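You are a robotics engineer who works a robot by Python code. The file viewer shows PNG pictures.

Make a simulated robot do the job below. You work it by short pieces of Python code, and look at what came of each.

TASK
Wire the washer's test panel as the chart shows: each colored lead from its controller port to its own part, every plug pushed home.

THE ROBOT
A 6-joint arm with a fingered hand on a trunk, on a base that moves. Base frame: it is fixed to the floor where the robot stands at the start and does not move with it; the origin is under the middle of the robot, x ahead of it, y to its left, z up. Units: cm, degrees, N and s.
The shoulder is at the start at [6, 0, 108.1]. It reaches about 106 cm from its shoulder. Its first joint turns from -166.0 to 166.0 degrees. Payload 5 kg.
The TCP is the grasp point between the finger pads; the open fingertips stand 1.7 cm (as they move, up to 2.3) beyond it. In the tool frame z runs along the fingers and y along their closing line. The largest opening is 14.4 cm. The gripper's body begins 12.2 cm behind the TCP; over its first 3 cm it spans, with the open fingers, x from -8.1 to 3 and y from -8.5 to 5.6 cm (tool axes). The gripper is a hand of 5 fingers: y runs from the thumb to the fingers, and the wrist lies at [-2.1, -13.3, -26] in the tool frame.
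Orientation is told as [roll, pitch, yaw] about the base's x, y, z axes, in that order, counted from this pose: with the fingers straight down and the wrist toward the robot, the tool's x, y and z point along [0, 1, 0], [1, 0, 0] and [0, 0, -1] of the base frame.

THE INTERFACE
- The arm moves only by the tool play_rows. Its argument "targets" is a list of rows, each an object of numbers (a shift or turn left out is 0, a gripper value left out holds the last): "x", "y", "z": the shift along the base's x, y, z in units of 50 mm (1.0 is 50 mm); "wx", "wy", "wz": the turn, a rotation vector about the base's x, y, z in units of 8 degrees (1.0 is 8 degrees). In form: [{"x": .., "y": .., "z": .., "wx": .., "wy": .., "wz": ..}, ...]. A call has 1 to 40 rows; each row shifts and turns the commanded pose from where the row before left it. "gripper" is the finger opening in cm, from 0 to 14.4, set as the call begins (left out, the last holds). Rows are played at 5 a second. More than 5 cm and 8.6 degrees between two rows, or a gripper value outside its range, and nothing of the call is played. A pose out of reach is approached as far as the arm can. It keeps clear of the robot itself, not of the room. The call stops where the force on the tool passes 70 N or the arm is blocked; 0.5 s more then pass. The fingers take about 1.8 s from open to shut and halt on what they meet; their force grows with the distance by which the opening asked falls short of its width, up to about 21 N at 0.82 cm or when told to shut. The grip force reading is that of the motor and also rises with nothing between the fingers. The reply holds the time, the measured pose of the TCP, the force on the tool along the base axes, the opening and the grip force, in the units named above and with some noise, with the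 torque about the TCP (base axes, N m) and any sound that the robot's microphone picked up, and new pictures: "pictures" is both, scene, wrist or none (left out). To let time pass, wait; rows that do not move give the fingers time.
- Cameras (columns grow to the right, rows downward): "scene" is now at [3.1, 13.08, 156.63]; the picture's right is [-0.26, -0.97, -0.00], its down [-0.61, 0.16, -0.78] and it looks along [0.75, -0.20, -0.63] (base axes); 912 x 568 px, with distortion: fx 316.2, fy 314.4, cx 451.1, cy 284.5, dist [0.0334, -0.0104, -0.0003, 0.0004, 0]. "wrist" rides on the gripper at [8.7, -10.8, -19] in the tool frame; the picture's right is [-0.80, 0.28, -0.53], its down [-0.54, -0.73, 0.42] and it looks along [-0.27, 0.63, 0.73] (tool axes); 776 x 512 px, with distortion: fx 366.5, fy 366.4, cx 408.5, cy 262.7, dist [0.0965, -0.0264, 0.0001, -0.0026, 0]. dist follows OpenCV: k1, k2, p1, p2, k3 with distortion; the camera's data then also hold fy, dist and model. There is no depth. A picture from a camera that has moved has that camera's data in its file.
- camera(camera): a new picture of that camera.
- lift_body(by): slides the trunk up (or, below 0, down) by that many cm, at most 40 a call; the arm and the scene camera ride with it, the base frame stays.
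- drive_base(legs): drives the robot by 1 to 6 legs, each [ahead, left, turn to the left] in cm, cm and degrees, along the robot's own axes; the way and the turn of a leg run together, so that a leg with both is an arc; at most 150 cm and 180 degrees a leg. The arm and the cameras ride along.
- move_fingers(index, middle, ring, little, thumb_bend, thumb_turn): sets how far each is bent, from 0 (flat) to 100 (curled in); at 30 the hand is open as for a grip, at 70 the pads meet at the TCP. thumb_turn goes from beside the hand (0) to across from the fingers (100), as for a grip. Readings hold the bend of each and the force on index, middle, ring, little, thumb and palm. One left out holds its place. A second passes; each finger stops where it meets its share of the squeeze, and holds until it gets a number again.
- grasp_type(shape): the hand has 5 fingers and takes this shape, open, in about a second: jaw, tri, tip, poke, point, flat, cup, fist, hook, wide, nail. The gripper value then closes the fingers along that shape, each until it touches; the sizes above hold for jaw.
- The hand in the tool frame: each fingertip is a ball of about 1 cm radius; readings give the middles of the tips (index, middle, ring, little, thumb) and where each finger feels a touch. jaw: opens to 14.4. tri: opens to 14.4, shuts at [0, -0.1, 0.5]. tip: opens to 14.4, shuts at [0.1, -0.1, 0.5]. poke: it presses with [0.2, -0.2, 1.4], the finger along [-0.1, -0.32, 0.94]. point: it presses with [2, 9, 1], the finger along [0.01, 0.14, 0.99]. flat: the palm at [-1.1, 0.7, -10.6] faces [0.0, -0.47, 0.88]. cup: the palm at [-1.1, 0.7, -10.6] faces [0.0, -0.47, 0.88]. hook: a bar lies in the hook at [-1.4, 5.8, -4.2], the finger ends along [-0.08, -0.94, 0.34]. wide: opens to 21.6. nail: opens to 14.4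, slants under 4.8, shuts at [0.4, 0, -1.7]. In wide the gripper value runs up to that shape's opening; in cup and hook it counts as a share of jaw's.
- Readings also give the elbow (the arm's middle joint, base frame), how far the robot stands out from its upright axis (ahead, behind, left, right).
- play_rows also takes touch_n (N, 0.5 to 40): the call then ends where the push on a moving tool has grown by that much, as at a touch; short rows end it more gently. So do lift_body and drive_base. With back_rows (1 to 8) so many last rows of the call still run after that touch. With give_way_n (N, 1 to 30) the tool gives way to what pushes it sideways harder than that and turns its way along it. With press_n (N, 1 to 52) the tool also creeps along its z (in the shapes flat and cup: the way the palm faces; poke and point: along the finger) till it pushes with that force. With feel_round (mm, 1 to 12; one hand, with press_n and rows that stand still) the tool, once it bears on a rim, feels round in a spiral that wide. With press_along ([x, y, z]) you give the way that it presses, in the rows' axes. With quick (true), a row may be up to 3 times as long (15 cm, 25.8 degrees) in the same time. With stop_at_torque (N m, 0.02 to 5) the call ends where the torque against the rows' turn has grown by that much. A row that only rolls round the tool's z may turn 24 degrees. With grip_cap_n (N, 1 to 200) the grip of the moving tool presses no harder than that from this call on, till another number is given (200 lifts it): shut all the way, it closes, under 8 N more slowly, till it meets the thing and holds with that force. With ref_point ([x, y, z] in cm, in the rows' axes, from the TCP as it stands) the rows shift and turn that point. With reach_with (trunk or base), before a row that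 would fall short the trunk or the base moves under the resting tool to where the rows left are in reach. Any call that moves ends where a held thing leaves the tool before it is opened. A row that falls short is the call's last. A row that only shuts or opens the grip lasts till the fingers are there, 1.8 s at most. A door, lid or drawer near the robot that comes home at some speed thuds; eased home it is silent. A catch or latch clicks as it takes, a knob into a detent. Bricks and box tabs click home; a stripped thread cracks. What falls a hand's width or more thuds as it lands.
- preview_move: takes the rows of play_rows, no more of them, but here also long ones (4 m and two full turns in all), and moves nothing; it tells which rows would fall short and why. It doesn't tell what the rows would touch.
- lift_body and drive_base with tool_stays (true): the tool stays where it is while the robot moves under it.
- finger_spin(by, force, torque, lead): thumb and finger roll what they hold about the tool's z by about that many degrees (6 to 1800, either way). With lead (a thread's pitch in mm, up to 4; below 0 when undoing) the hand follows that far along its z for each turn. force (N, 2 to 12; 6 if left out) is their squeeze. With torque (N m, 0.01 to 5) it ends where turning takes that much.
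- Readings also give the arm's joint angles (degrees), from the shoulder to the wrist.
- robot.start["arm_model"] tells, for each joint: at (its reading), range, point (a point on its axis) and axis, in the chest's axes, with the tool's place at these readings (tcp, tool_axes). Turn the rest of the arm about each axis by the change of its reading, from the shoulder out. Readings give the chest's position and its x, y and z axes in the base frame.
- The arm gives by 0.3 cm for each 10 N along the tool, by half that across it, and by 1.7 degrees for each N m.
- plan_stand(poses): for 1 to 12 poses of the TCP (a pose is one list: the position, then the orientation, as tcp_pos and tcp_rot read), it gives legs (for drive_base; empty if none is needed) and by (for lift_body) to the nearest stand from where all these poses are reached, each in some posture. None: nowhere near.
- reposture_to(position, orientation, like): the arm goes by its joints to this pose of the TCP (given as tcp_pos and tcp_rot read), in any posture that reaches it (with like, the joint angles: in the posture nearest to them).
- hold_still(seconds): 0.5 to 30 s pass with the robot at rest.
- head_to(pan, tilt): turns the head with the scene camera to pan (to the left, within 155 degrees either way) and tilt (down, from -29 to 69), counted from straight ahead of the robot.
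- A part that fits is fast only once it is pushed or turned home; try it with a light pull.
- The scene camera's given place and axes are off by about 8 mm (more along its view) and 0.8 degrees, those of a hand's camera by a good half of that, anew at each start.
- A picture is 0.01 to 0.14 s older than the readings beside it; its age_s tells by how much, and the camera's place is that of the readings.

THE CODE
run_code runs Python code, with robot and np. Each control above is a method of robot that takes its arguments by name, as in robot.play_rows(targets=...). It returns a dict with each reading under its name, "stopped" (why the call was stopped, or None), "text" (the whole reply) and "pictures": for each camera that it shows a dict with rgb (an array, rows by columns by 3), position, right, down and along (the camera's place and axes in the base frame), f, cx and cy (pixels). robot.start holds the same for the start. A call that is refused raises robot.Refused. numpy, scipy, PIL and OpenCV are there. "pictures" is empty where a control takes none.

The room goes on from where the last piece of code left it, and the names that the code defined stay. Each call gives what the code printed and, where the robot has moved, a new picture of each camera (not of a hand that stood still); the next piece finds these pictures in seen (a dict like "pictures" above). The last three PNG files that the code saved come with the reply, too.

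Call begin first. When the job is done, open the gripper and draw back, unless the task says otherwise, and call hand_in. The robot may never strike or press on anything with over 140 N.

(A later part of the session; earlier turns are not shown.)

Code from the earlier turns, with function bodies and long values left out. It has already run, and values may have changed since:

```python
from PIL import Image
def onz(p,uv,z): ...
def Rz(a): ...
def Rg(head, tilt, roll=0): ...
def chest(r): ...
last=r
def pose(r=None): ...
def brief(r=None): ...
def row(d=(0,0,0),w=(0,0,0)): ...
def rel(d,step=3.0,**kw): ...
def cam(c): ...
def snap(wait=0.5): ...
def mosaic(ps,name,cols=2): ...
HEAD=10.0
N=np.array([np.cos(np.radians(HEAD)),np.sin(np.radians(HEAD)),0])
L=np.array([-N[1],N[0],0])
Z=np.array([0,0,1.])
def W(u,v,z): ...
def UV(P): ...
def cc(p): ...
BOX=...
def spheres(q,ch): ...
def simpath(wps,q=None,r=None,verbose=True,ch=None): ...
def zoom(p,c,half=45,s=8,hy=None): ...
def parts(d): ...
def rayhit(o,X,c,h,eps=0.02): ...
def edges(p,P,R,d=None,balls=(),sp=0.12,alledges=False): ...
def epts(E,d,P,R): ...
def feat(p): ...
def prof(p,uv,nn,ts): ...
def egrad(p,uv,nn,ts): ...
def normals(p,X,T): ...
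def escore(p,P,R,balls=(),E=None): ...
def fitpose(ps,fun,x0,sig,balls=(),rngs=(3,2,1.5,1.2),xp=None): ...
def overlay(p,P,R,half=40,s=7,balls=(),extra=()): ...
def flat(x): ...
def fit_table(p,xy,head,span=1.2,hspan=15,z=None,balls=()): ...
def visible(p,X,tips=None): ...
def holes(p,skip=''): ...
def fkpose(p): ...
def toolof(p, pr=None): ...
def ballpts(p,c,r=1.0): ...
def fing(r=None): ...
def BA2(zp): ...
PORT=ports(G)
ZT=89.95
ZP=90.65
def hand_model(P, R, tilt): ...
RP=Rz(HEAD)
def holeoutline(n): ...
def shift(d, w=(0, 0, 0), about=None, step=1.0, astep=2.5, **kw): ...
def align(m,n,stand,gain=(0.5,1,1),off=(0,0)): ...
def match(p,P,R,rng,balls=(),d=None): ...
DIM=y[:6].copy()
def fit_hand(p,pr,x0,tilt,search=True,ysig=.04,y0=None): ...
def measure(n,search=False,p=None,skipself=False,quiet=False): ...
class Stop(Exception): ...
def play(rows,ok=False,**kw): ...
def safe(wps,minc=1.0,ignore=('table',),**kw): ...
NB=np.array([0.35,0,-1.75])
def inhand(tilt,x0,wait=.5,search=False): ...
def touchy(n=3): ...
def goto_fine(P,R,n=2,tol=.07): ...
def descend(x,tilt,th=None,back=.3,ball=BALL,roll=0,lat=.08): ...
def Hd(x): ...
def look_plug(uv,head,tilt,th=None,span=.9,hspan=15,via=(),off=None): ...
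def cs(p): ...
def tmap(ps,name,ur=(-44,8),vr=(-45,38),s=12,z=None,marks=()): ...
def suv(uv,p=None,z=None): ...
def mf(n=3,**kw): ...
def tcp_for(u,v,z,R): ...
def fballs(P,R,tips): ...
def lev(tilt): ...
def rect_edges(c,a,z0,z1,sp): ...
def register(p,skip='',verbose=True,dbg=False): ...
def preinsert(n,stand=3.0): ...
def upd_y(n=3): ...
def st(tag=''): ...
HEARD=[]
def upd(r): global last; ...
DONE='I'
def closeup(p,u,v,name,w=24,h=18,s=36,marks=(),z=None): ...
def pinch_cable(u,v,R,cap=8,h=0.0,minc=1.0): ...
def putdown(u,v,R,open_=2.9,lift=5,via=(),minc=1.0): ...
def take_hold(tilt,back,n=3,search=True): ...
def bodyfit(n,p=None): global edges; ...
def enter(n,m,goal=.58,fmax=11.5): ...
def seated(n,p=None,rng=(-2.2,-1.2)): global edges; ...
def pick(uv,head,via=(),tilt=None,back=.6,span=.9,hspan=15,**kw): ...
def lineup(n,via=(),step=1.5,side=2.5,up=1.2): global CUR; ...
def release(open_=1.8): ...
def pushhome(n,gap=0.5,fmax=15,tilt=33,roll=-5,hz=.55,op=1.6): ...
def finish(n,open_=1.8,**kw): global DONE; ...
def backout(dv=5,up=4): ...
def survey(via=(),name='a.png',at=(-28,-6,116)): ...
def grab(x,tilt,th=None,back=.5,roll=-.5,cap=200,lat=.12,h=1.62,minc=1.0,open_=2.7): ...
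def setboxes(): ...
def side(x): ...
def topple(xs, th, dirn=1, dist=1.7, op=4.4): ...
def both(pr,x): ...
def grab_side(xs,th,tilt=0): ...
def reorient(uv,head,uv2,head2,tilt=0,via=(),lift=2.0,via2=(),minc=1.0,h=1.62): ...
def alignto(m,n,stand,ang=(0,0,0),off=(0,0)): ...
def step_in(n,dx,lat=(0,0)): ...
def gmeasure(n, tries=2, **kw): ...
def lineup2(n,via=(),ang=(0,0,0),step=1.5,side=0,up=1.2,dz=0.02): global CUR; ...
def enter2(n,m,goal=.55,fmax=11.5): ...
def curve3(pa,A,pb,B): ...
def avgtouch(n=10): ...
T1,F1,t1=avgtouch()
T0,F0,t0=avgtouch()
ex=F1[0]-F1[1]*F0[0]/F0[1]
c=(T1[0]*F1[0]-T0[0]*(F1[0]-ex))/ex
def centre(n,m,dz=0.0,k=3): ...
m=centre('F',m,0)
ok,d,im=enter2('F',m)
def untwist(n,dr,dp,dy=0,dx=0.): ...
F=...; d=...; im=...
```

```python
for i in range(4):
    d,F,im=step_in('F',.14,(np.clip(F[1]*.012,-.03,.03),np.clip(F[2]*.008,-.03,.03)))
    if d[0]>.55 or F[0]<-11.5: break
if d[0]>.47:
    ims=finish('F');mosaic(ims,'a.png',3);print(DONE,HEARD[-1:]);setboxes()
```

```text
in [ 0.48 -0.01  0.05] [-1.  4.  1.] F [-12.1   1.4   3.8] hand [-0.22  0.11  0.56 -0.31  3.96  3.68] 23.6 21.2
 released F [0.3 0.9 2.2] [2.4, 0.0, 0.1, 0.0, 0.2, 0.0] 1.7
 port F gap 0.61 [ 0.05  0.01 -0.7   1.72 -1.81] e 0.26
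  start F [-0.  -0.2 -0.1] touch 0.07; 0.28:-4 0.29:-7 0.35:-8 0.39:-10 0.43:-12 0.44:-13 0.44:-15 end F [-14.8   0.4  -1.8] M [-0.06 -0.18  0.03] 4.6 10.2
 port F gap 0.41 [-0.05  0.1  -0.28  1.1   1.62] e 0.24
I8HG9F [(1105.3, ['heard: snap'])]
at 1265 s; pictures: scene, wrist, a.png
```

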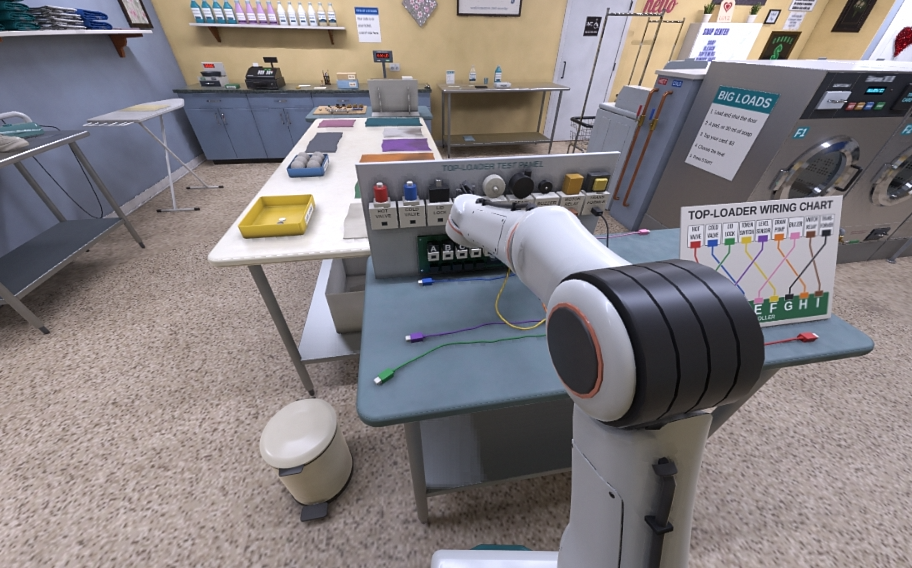

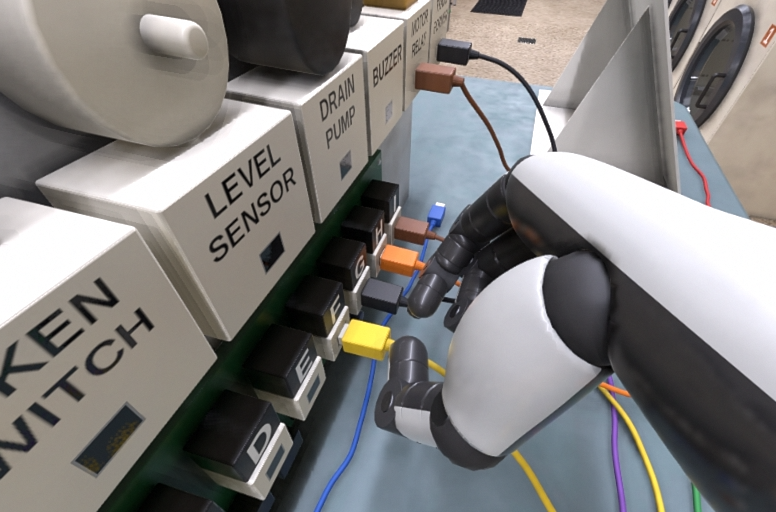

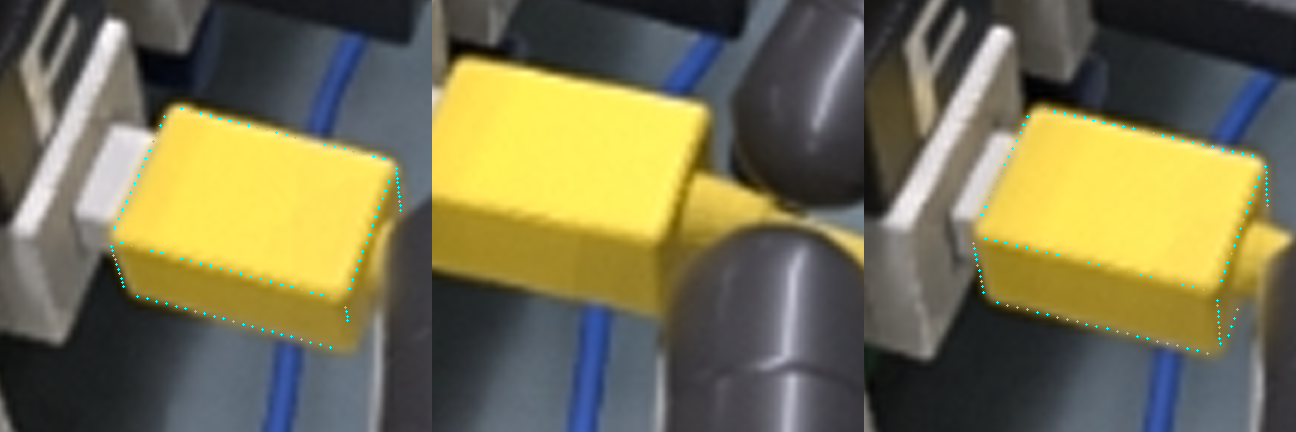

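```python
def push2(n,gap=0.5,fmax=26,tilt=33,roll=-5,hz=.55,op=1.6,after=14):
    R=Rg(HEAD,tilt,roll);c=PORT[n]-(gap+DIM[0]+1.45)*N+hz*Z;tgt=c-R@NB-.12*L
    ign=('table',)+tuple(k for k in BOX if k.startswith('plug'))
    safe([(tgt+2.2*Z,R)],step=1.2,astep=4,gripper=op,ignore=ign);goto_fine(tgt+2.2*Z,R,1)
    r=rel([0,0,-2.2],step=.4,touch_n=4)
    if r['stopped'] and np.linalg.norm(mf())>2.5: brief();fing();raise Stop('touch on the way down')
    play([row()]*3,gripper=.55);goto_fine(tgt,R,2)
    u0=UV(pose()[0])[0];h0=len(HEARD);s='  start F %s'%(RP.T@mf()).round(1)
    r=rel(N*1.0,step=.1,touch_n=3,ok=True);F=RP.T@mf();s+=' touch %.2f;'%(UV(pose()[0])[0]-u0)
    for i in range(26):
        if F[0]<-(after if len(HEARD)>h0 else fmax) or UV(pose()[0])[0]-u0>gap+1.1: break
        play([row(RP@np.array([.06,np.clip(F[1]*.005,-.02,.02),np.clip(F[2]*.005,-.02,.02)]))]*2,ok=True);F=RP.T@mf(ok=True);s+=' %.2f:%.0f'%(UV(pose()[0])[0]-u0,F[0])
    F=RP.T@mf(5,ok=True);print(s,'end F',F.round(1),last['finger forces'],last.get('touch'));p=snap()
    play([row(-.25*N)]*3,ok=True);play([row()]*2,gripper=op,ok=True);play([row(-.15*N+.6*Z)]*4,touch_n=5,ok=True)
    return p
pushhome0=pushhome;pushhome=push2
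pp=pushhome('F',gap=.41);gap,im=seated('F');mosaic([zoom(pp,(390,325),36,6),im],'a.png')
```

```text
>> 1281.4 ['heard: snap']
  start F [ 0.2  0.3 -0. ] touch 0.35; 0.37:-5 0.36:-7 0.48:-11 0.44:-9 0.69:-9 0.79:-11 0.79:-12 0.86:-14 end F [-14.5   0.4  -0.2] [12.4, 0.1, 0.0, 0.0, 4.0, 0.0] [[0.99, 0.54, -0.61], None, None, None, [0.81, -0.64, -1.07]]
 port F gap 0.03 [-0.03  0.04 -0.68 -0.86  1.25] e 0.26
at 1293 s; pictures: scene, wrist, a.png
```

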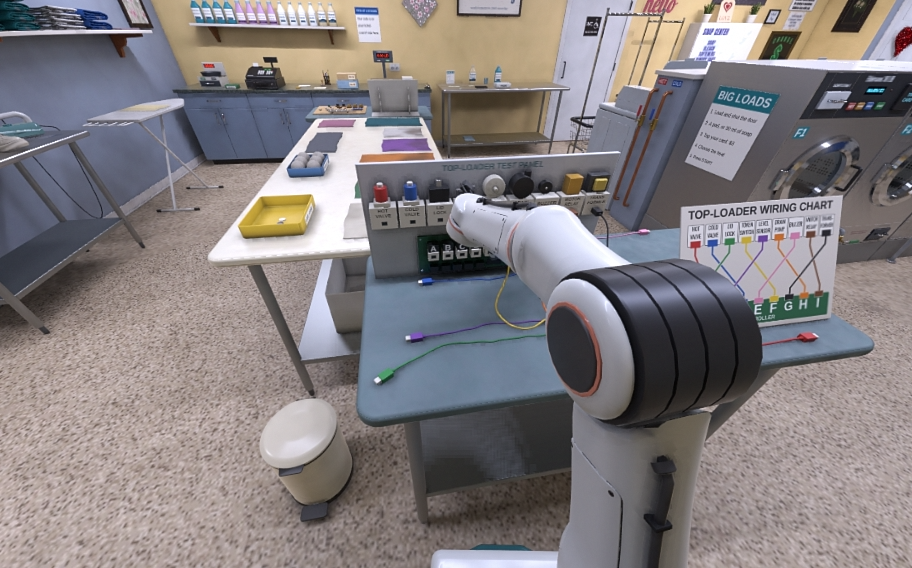

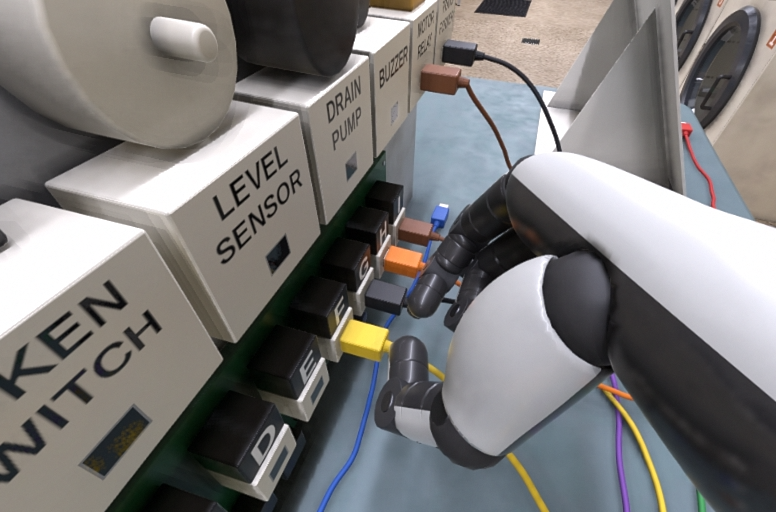

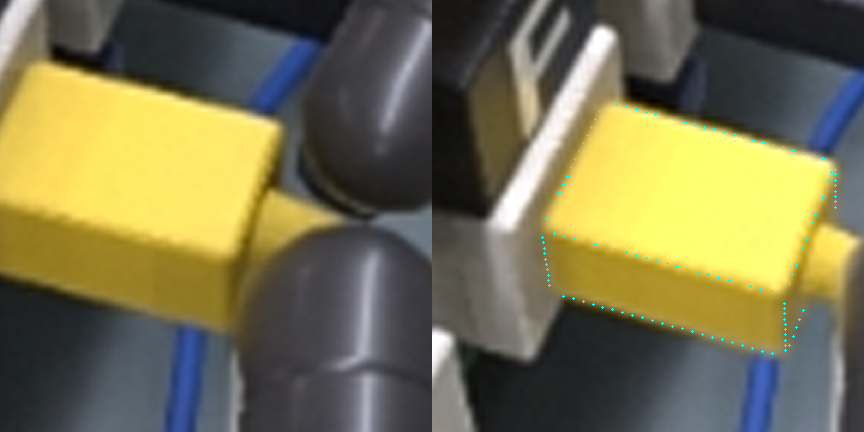

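```python
backout();p,s=survey()
```

```text
at 1300 s; pictures: scene, wrist, a.png
```

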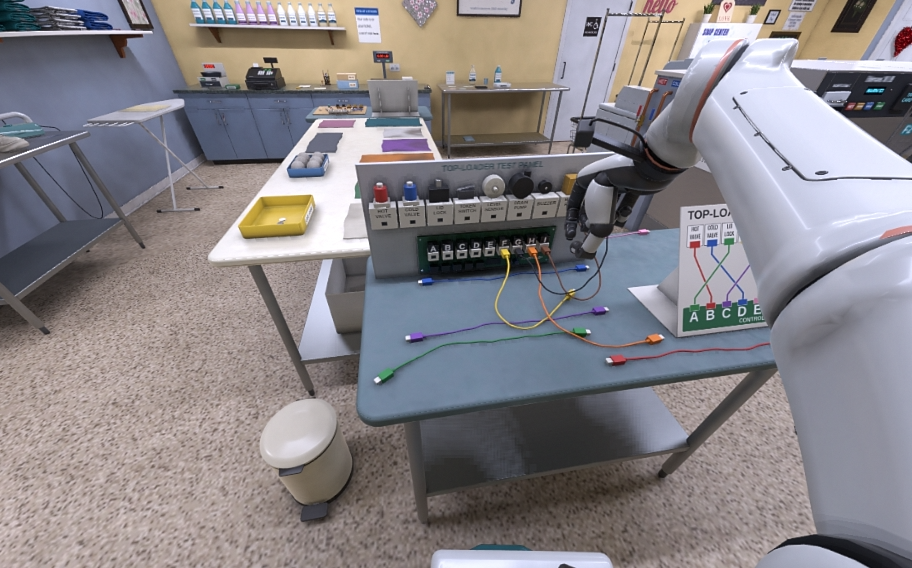

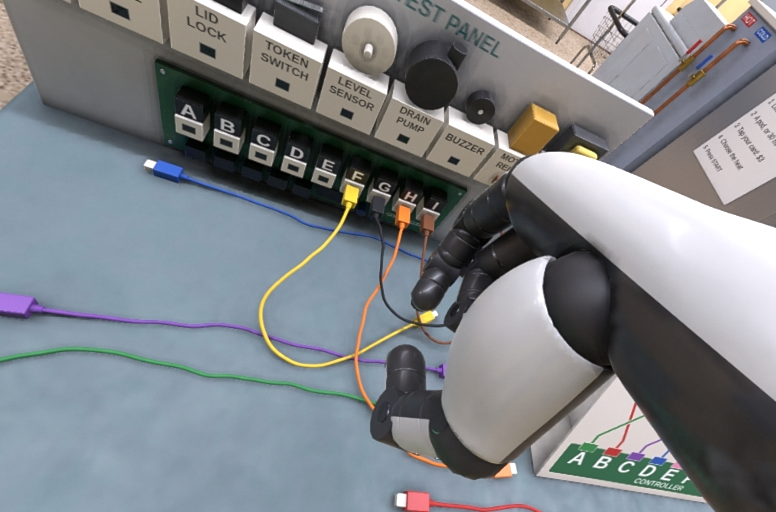

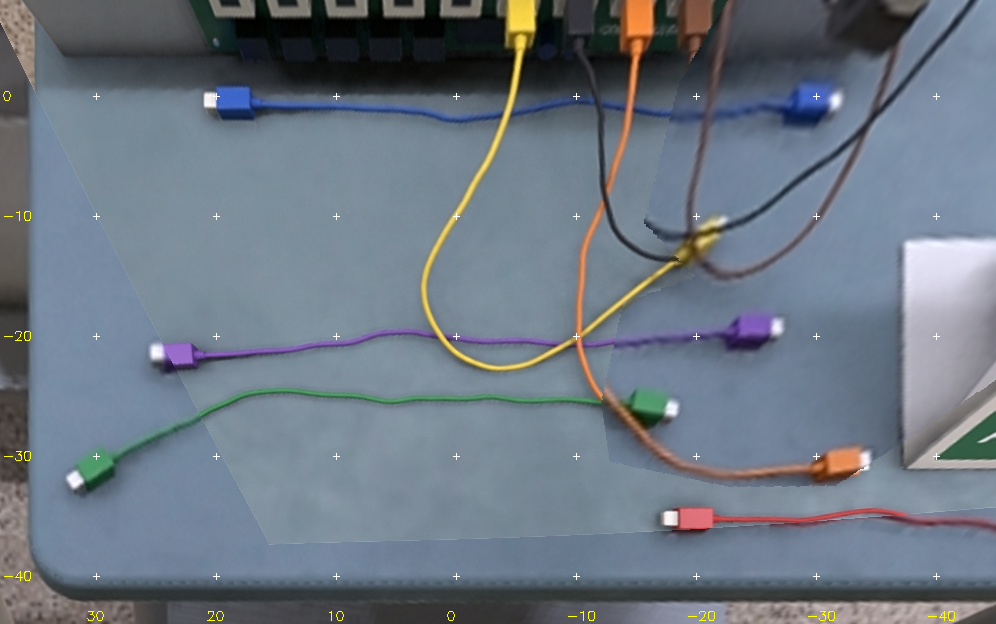

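```python
print('pink R',suv((645,232.5),s),'cable',suv((620,235),s))
r=upd(robot.head_to(pan=-60,tilt=50));Image.fromarray(r['pictures']['scene']['rgb']).save('b.png');upd(robot.head_to(pan=0,tilt=38))
c0,C0=chest(last);print(c0,UV(c0))
for (bu,bv,bz) in [(-74,-50,96.4),(-74,-50,106),(-74,-50,116),(-74,-60,106),(-76,-60,106)]:
    ch=(W(bu,bv,bz),Rz(10))
    for (u,v,t) in [(17,-63,0),(17,-50,0)]:
        for roll in (0,):
            R=Rg(100,t,roll)
            q,e,j,cl=simpath([(W(-25,bv,140),Rg(100,0)),(W(5,v,125),R),(tcp_for(u,v,ZT+1.6,R),R)],verbose=False,ch=ch);print((bu,bv,bz),(u,v),'err %.1f jump %.0f'%(e,j),q.round(),{k:v for k,v in cl.items() if v[0]<4})
```

```text
pink R [ 16.05 -62.73] cable [ 15.77 -52.83]
[11.93  4.06 96.44] [-79.04   9.    96.44]
(-74, -50, 96.4) (17, -63) err 4.0 jump 16 [ 12.  59.  30.  -9.  64. -33.] {'chart2': (-7.1, 'fore2'), 'chart': (0.5, 'fore1'), 'table': (0.7, 'h2')}
(-74, -50, 96.4) (17, -50) err 3.0 jump 16 [  2.  53.  41. -14.  57. -18.] {'chart2': (-5.7, 'fore1'), 'chart': (3.9, 'fore1'), 'table': (0.7, 'h2')}
(-74, -50, 106) (17, -63) err 0.0 jump 13 [ 12.  59.  43.  -2.  49. -31.] {'chart2': (-2.3, 'fore1'), 'table': (0.7, 'h2')}
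(-74, -50, 106) (17, -50) err 0.0 jump 8 [  2.  55.  51.  -9.  43. -14.] {'chart2': (-1.0, 'fore2'), 'table': (0.7, 'h2')}
(-74, -50, 116) (17, -63) err 0.0 jump 8 [ 12.  65.  46.   4.  38. -31.] {'chart2': (0.9, 'fore2'), 'table': (0.7, 'h2')}
(-74, -50, 116) (17, -50) err 0.0 jump 8 [  2.  61.  54.  -6.  32. -12.] {'chart2': (1.4, 'fore2'), 'table': (0.7, 'h2')}
(-74, -60, 106) (17, -63) err 0.0 jump 8 [  4.  55.  50.  -7.  44. -18.] {'chart2': (-1.1, 'fore2'), 'table': (0.7, 'h2')}
(-74, -60, 106) (17, -50) err 0.0 jump 9 [ -6.  56.  49. -17.  44.  -2.] {'chart2': (-1.2, 'fore2'), 'table': (0.7, 'h2')}
(-76, -60, 106) (17, -63) err 0.0 jump 14 [  4.  61.  40.  -9.  49. -19.] {'chart2': (-2.9, 'fore1'), 'table': (0.7, 'h2')}
(-76, -60, 106) (17, -50) err 0.0 jump 19 [ -6.  62.  39. -18.  50.  -5.] {'chart2': (-3.1, 'fore1'), 'table': (0.7, 'h2')}
at 1303 s; pictures: scene, wrist, b.png
```

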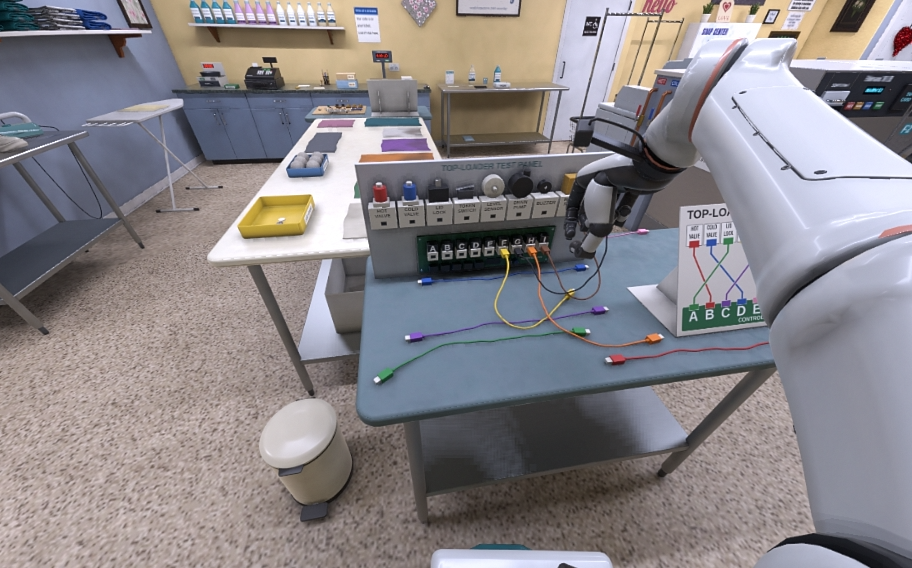

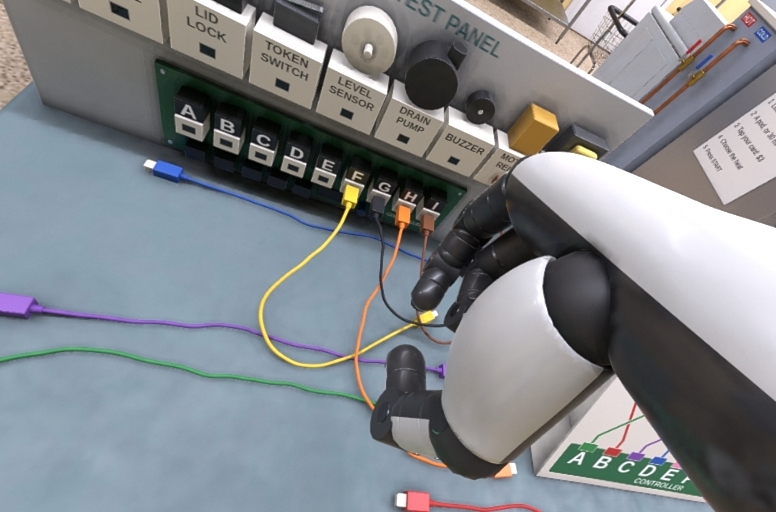

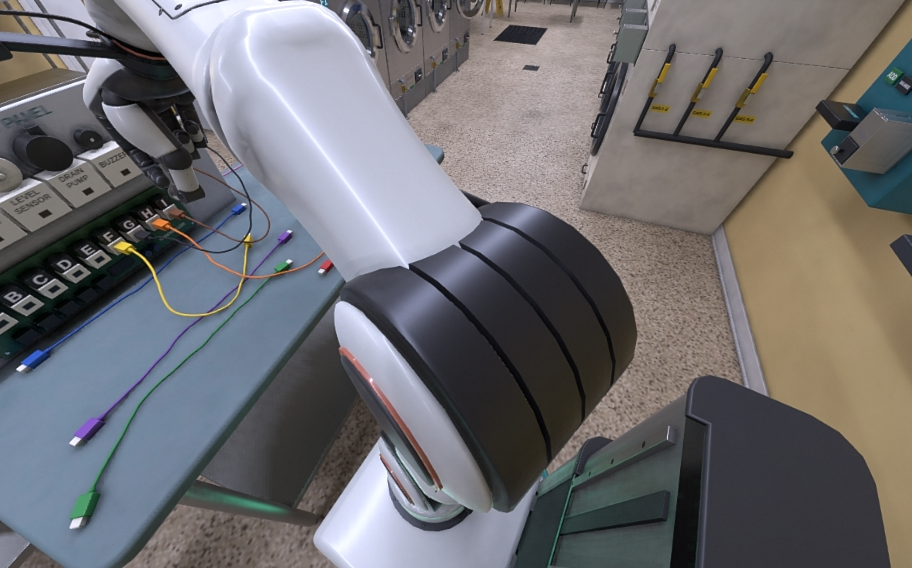

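```python
sp=cs(r['pictures']['scene'])
for nm,px in [('dryer corner',(583,207)),('wall/dryer',(712,232)),('wall',(750,390)),('washer a',(405,110)),('washer b',(470,62)),('dryer far',(600,110))]:
    print(nm,UV(onz(sp,px,0)).round())
s_=cs(s)
for nm,px in [('leg FL',(424,519)),('leg FR',(661,476))]: print(nm,UV(onz(s_,px,0)).round())
for (bu,bv,bz) in [(-73,-45,118),(-73,-55,118),(-73,-65,118),(-70,-55,118)]:
    ch=(W(bu,bv,bz),Rz(10))
    for roll in (0,6):
            R=Rg(100,0,roll);u,v=16,-63
            q,e,j,cl=simpath([(W(-25,bv,140),Rg(100,0)),(W(5,v,125),R),(tcp_for(u,v,ZT+1.6,R),R)],verbose=False,ch=ch);print((bu,bv,bz),roll,'err %.1f jump %.0f'%(e,j),q.round(),{k:v for k,v in cl.items() if v[0]<6})
print([(UV(a).round().tolist(),r_,n) for a,r_,n in spheres(q,ch)[18:]])
ims=[]
for pan in (-35,-100):
    ims.append(upd(robot.head_to(pan=pan,tilt=35))['pictures']['scene'])
upd(robot.head_to(pan=0,tilt=38));mosaic(ims,'a.png',1);look=ims
```

```text
dryer corner [-104. -202.    0.]
wall/dryer [-189. -204.    0.]
wall [-189.  -85.    0.]
washer a [  96. -312.    0.]
washer b [  81. -493.    0.]
dryer far [-103. -389.    0.]
leg FL [-31.  26.   0.]
leg FR [-32. -74.   0.]
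(-73, -45, 118) 0 err 0.0 jump 7 [ 16.  65.  50.  10.  36. -39.] {'chart2': (1.0, 'fore2'), 'table': (0.7, 'h2')}
(-73, -45, 118) 6 err 0.0 jump 9 [ 16.  72.  36.  -1.  51. -36.] {'chart2': (0.8, 'fore2'), 'table': (1.3, 'h2')}
(-73, -55, 118) 0 err 0.0 jump 7 [  9.  60.  59.   5.  29. -25.] {'chart2': (1.7, 'fore2'), 'table': (0.7, 'h2')}
(-73, -55, 118) 6 err 0.0 jump 7 [  8.  65.  48.  -4.  43. -24.] {'chart2': (2.7, 'fore2'), 'table': (1.3, 'h2')}
(-73, -65, 118) 0 err 0.0 jump 7 [ 0. 59. 62. -6. 26. -8.] {'chart2': (1.9, 'fore2'), 'table': (0.7, 'h2')}
(-73, -65, 118) 6 err 0.0 jump 7 [  0.  63.  51. -10.  40. -11.] {'chart2': (3.2, 'fore2'), 'table': (1.3, 'h2')}
(-70, -55, 118) 0 err 0.0 jump 5 [  9.  55.  69.  10.  24. -28.] {'chart2': (2.8, 'fore2'), 'table': (0.7, 'h2')}
(-70, -55, 118) 6 err 0.0 jump 6 [  9.  58.  60.  -1.  36. -24.] {'chart2': (4.3, 'fore2'), 'table': (1.3, 'h2')}
[([-64.0, -55.0, 118.0], 7, 'upper'), ([-56.0, -56.0, 122.0], 7, 'upper'), ([-48.0, -57.0, 126.0], 7, 'upper'), ([-40.0, -59.0, 129.0], 7, 'upper'), ([-32.0, -60.0, 133.0], 7, 'upper'), ([-32.0, -60.0, 133.0], 7, 'fore1'), ([-29.0, -60.0, 133.0], 7, 'fore1'), ([-26.0, -61.0, 132.0], 7, 'fore1'), ([-22.0, -61.0, 131.0], 7, 'fore1'), ([-19.0, -62.0, 130.0], 7, 'fore1'), ([-19.0, -62.0, 130.0], 5.5, 'fore2'), ([-13.0, -63.0, 127.0], 5.5, 'fore2'), ([-7.0, -64.0, 124.0], 5.5, 'fore2'), ([-1.0, -65.0, 120.0], 5.5, 'fore2'), ([5.0, -65.0, 117.0], 5.5, 'fore2'), ([5.0, -65.0, 117.0], 5.5, 'wrist'), ([6.0, -65.0, 116.0], 5.5, 'wrist'), ([7.0, -65.0, 114.0], 5.5, 'wrist'), ([8.0, -65.0, 113.0], 5.5, 'wrist'), ([9.0, -65.0, 111.0], 5.5, 'wrist')]
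at 1308 s; pictures: scene, wrist, a.png
```

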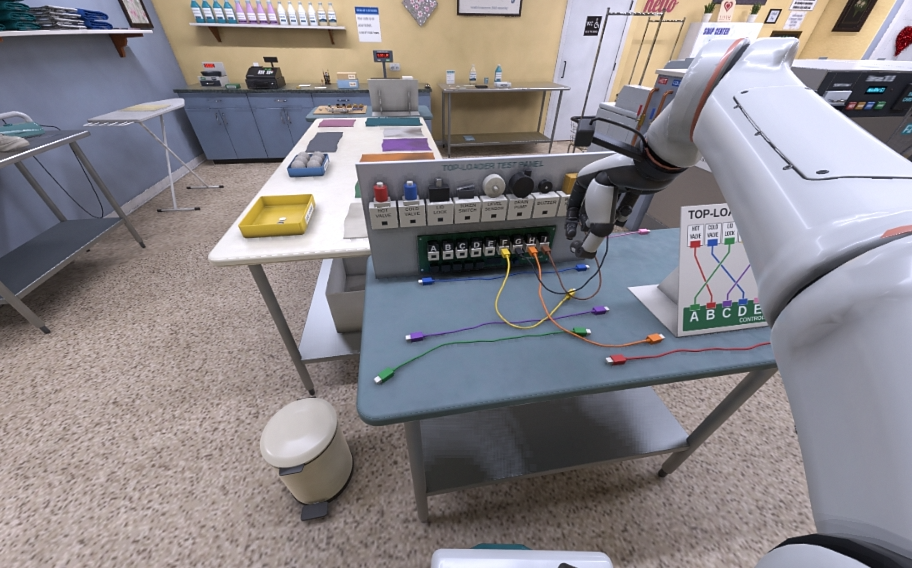

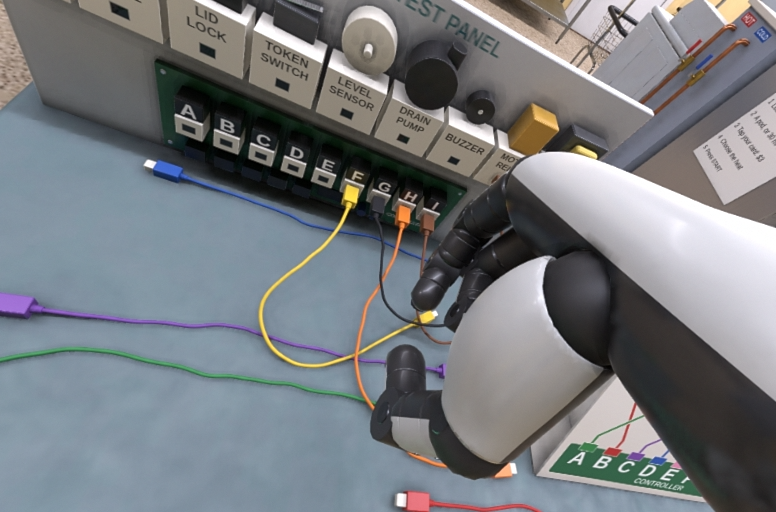

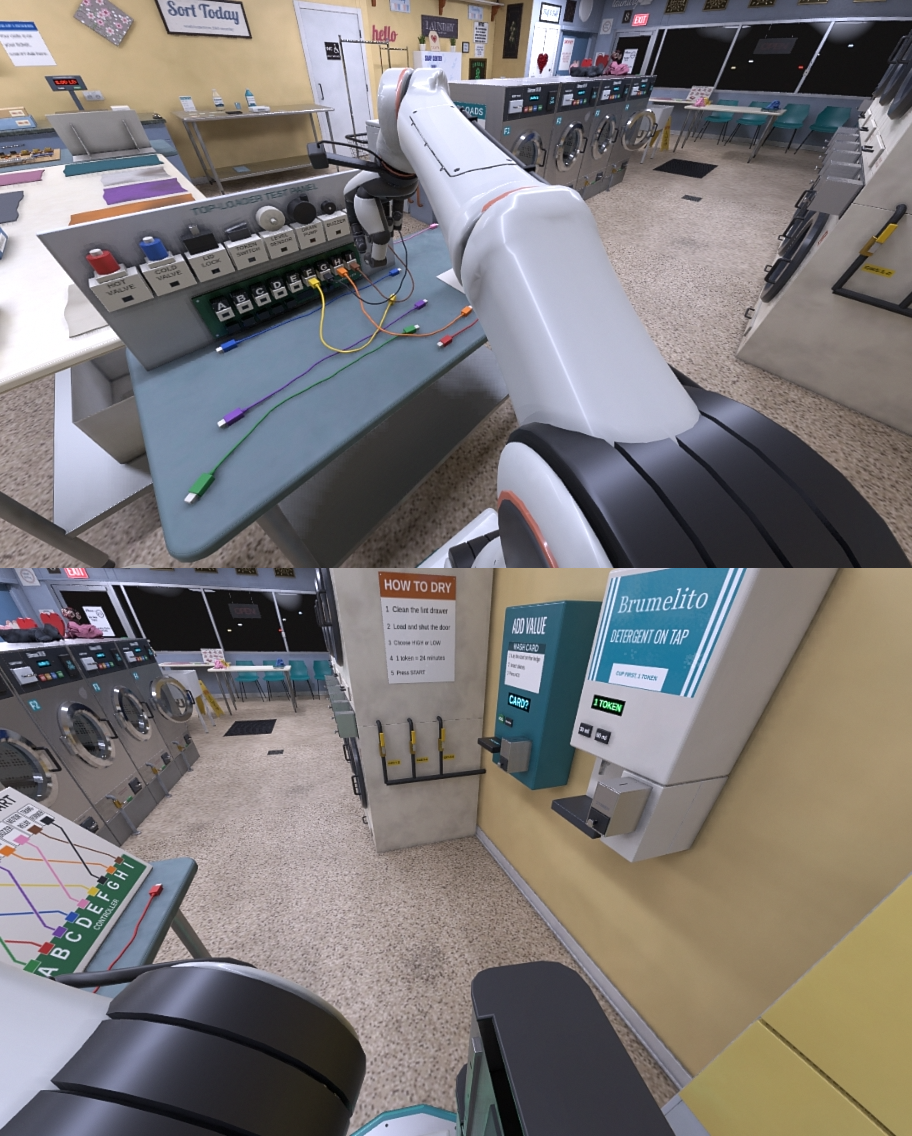

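```python
safe([(W(-30,2,118),Rg(55,8))],step=3)
r=upd(robot.lift_body(by=19));brief()
safe([(W(-38,6,140),Rg(10,5))],step=3);brief();print(last['stands out'])
```

```text
t 1312.9 P [61.64, 5.56, 136.93] rot [8.1, 0.0, -35.1] F [0.2, 0.8, -0.7] w 2.48 gf 0.0 q [-8.6, -21.7, 0.0, 99.1, -44.8, 83.9, 23.3] stop None {}
t 1315.7 P [52.79, 8.22, 139.89] rot [5.1, 0.0, -79.6] F [0.2, -0.2, 0.2] w 2.48 gf 0.1 q [-30.4, -15.4, 0.0, 89.2, -96.1, 143.9, 41.9] stop None {}
[47.1, 31.9, 31.9, 31.9]
at 1316 s; pictures: scene, wrist
```

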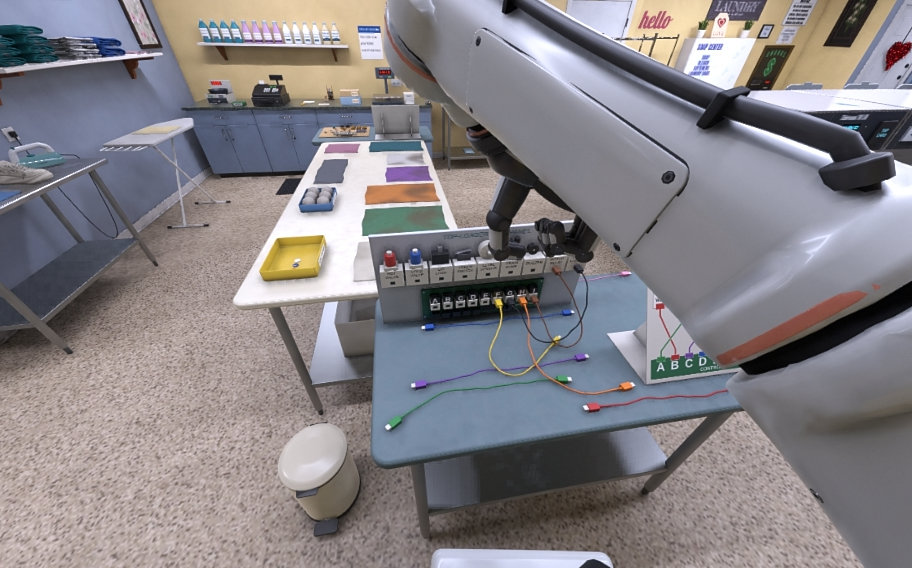

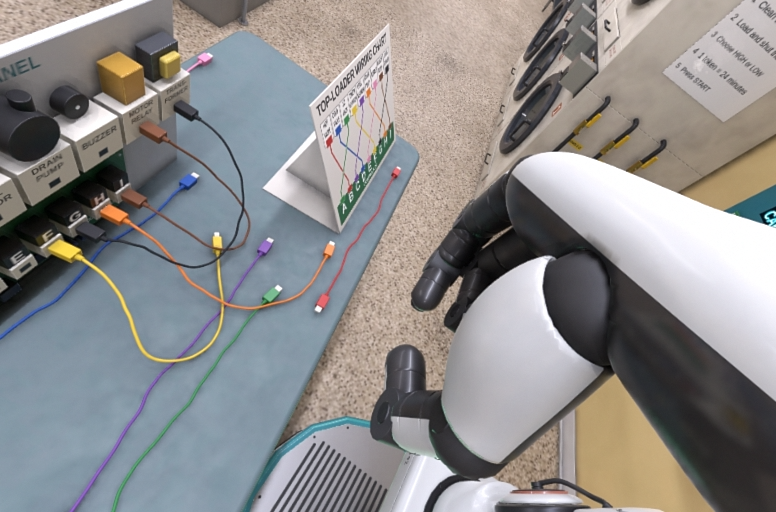

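```python
def base():
    return np.array(last['robot x, y, heading'])
def drive_to(u=None,v=None,head=None):
    b=base();legs=[]
    if u is not None:
        d=Rz(b[2]).T@(W(u,v,0)-np.r_[b[:2],0]);legs.append([float(d[0]),float(d[1]),0.])
    if head is not None: legs.append([0.,0.,float((head-b[2]+180)%360-180)])
    r=upd(robot.drive_base(legs=legs));b=base();print('base',UV(np.r_[b[:2],0]).round(1),b[2],r['stopped'])
    if r['stopped']: raise Stop(r['stopped'])
    return r
HOME=base().copy();print(HOME,UV(np.r_[HOME[:2],0]))
drive_to(-90,0);drive_to(-90,-132,55)
```

```text
[12.33  4.12 -0.1 ] [-78.63   8.99   0.  ]
base [-90.6  -0.1   0. ] 0.0 None
base [ -88.3 -133.3    0. ] 56.0 None
at 1326 s; pictures: scene, wrist
```

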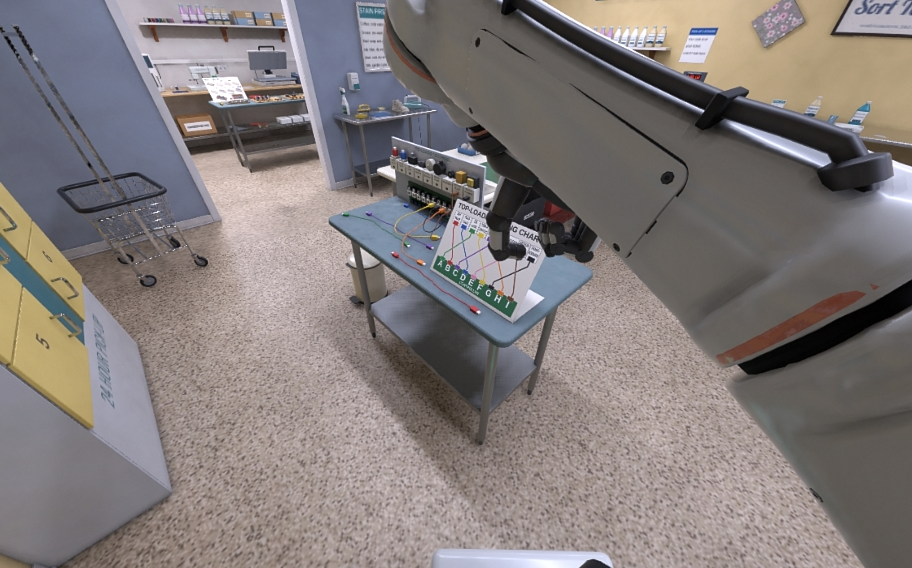

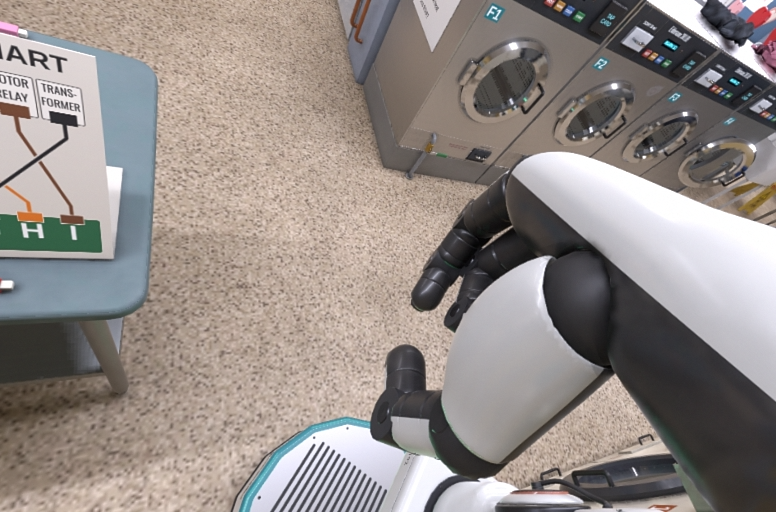

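```python
drive_to(8,-132,100)
safe([(W(20,-72,128),Rg(100,5))],step=3);p=snap();s=cam('scene')
```

```text
base [   8.5 -130.4    0. ] 100.5 None
at 1336 s; pictures: scene, wrist
```

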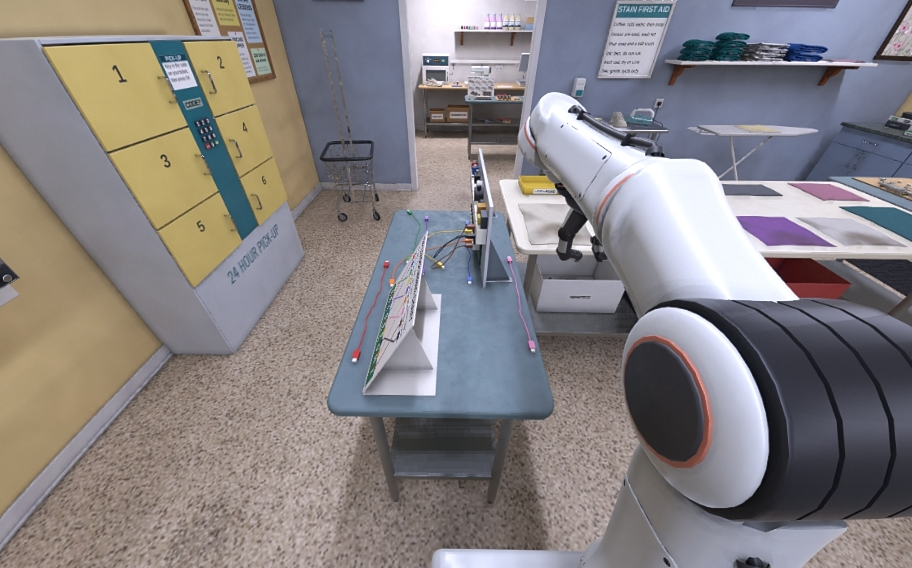

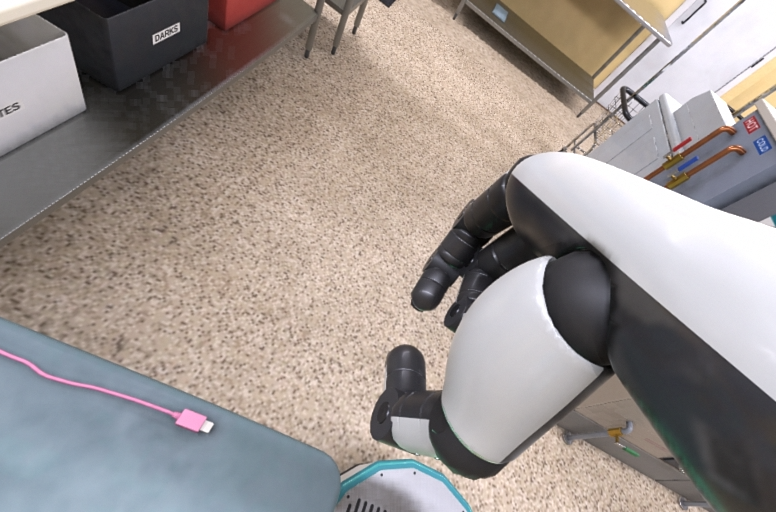

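```python
tmap([s],'a.png',ur=(-12,28),vr=(-86,0),s=12);print(suv((532,346),s),suv((510,258.5),s),UV(onz(cc(p),(191,420),ZP)))
Image.fromarray(zoom(s,(505,275),40,8)).save('b.png')
```

```text
[ 16.92 -62.34] [ 16.8  -13.61] [ 16.6  -61.99  90.65]
at 1336 s; pictures: a.png, b.png
```

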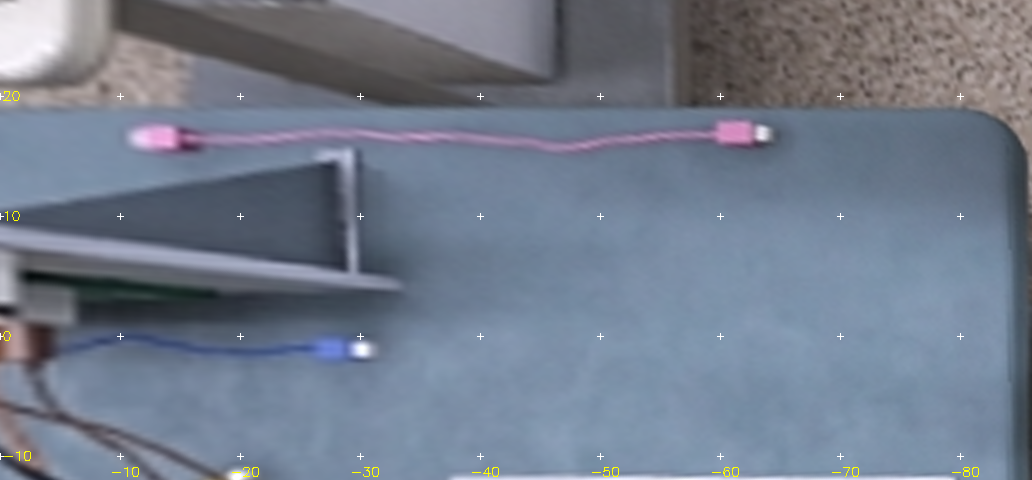

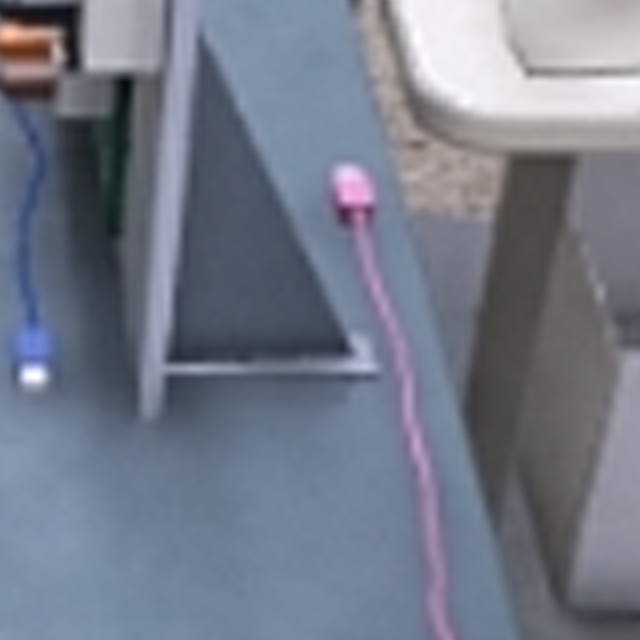

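```python
register0=register
def register_none(p,skip='',verbose=True,dbg=False):
    p=cc(p);feat(p);return p,None
register=register_none
BOX['brace']=([3,-31,89.9],[16,-27,112])
x,p,pr=look_plug((16.7,-61.4),-80,0,th=100,span=1.2);mosaic([overlay(pr,*flat(x),half=40,s=6)],'a.png',1)
for t in (0,-25,-40):
    q,e,j,cl=simpath([(W(17,-58,105),Rg(100,t*.4)),(W(17.3,-52,125),Rg(100,t*.8)),(W(17.3,-50,146),Rg(100,t)),(W(17.3,-75,147),Rg(100,t))],verbose=False);print(t,q.round(),e,j,{k:v for k,v in cl.items() if v[0]<6})
```

```text
plug [ 16.67 -61.95  90.65] head -79.1 e 0.20
0 [  -5.   18.   39. -117.  164.   -2.] 11.297117479180871 19.988281376274294 {}
-25 [  -4.   19.   47. -123.  164.  -15.] 18.52934460005166 20.639483579072987 {}
-40 [  -4.   21.   50. -129.  164.  -25.] 22.163048937734267 21.15072284911161 {'plate': (5.3, 'h16')}
at 1340 s; pictures: scene, wrist, a.png
```

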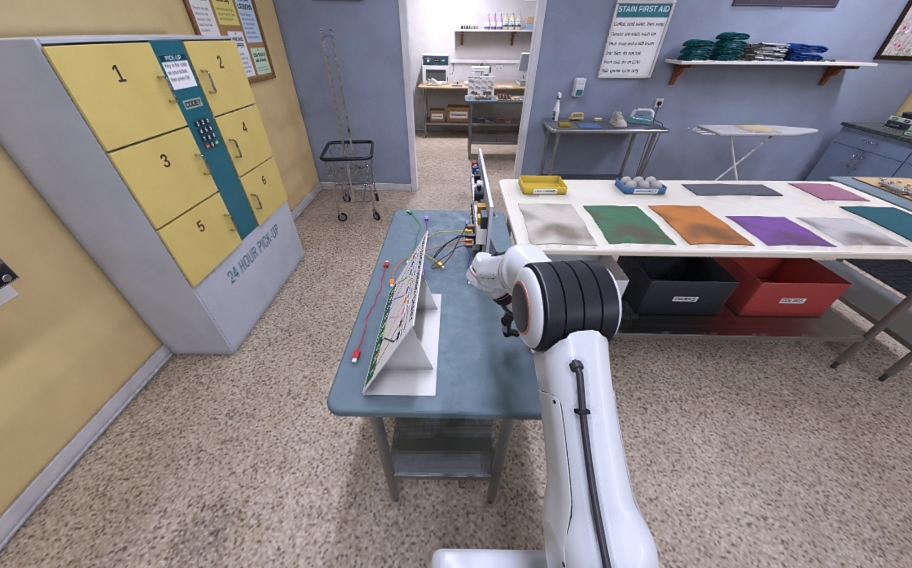

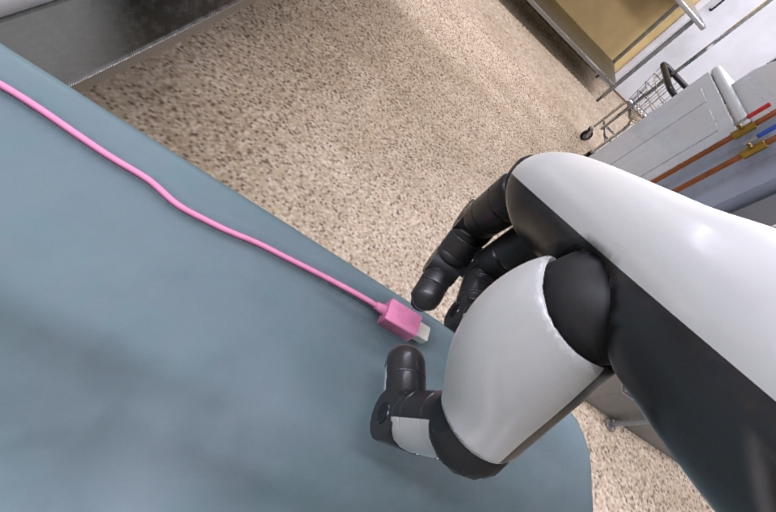

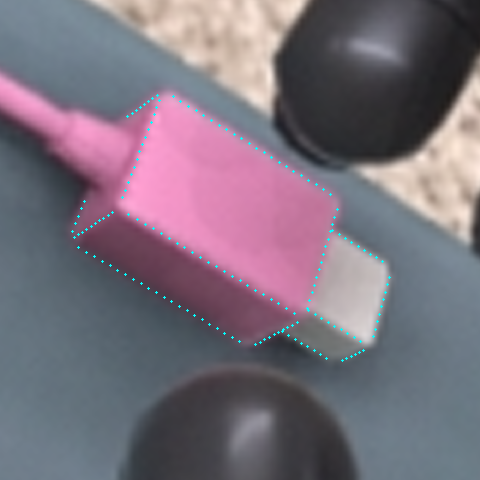

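```python
for hd,t,ro in [(140,0,0),(160,0,0),(190,0,0),(160,-20,0),(190,-20,0),(190,-20,-15),(160,0,-20),(100,25,0)]:
    f=lambda a:Rg(100+(hd-100)*a,t*a,ro*a)
    q,e,j,cl=simpath([(W(17,-58,105),f(.1)),(W(17.3,-56,125),f(.55)),(W(17.3,-56,145),f(1)),(W(17.3,-80,146),f(1))],verbose=False);print(hd,t,ro,q.round(),round(e,1),round(j),{k:v for k,v in cl.items() if v[0]<6})
```

```text
140 0 0 [  1.  -8.  73. -62. 108.   9.] 2.7 24 {}
160 0 0 [  8. -12.  76. -43.  97.  -9.] 1.5 25 {}
190 0 0 [ 21. -10.  75. -17.  96. -48.] 1.7 23 {}
160 -20 0 [ -5.  -6.  72. -70. 109. -14.] 3.5 22 {}
190 -20 0 [  5. -14.  79. -40.  90. -39.] 0.7 19 {}
190 -20 -15 [  6. -26.  96. -32.  67. -26.] 0.0 9 {}
160 0 -20 [  1. -27.  98. -47.  70.  13.] 0.0 8 {}
100 25 0 [ -7. -15.  84. -76. 111.  62.] 0.0 17 {}
at 1340 s; pictures: none, as the robot has not moved
```

```python
grab(x,0,th=x[2]+180,back=0,h=1.55);rel([0,0,3],step=.5);p=snap();fing();Image.fromarray(zoom(p,(400,325),60,5)).save('a.png')
f=lambda a:Rg(100+90*a,-20*a,-5*a)
LIFT=[(W(17,-60,105),f(.05)),(W(17.3,-62,122),f(.35)),(W(17.3,-66,138),f(.8)),(W(17.3,-70,147),f(1))]
simpath(LIFT+[(W(12,-82,147),f(1))]);
```

```text
down err [ 0.07 -0.03 -0.3 ] F [-0.4  0.  -0. ] None
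 grip 21.6 1.43 [[0.13, 0.91, -1.29], [0.08, -0.9, -1.4]] F [-0.03, 0.05, 0.31]
   ff [16.0, 0.0, 0.0, 0.0, 16.1, 0.1] touch [[0.14, 0.8, -1.3], None, None, None, [0.11, -0.91, -1.32]] tips [0.42, 1.68, -1.69] [0.3, -1.72, -1.91]
  sim [ 17. -60. 105.] [ -4.  33.  80. -64.  87.  78.] err 0.00 jump 5 {}
  sim [ 17.3 -62.  122. ] [ -3.  18.  77. -64.  88.  42.] err 0.00 jump 8 {}
  sim [ 17.3 -66.  138. ] [ -0.   4.  74. -49.  79.  -6.] err 0.00 jump 8 {}
  sim [ 17.3 -70.  147. ] [  4.  -2.  68. -38.  83. -34.] err 0.00 jump 10 {}
  sim [ 12. -82. 147.] [ -6. -20.  85. -47.  88. -27.] err 0.00 jump 10 {}
at 1353 s; pictures: scene, wrist, a.png
```

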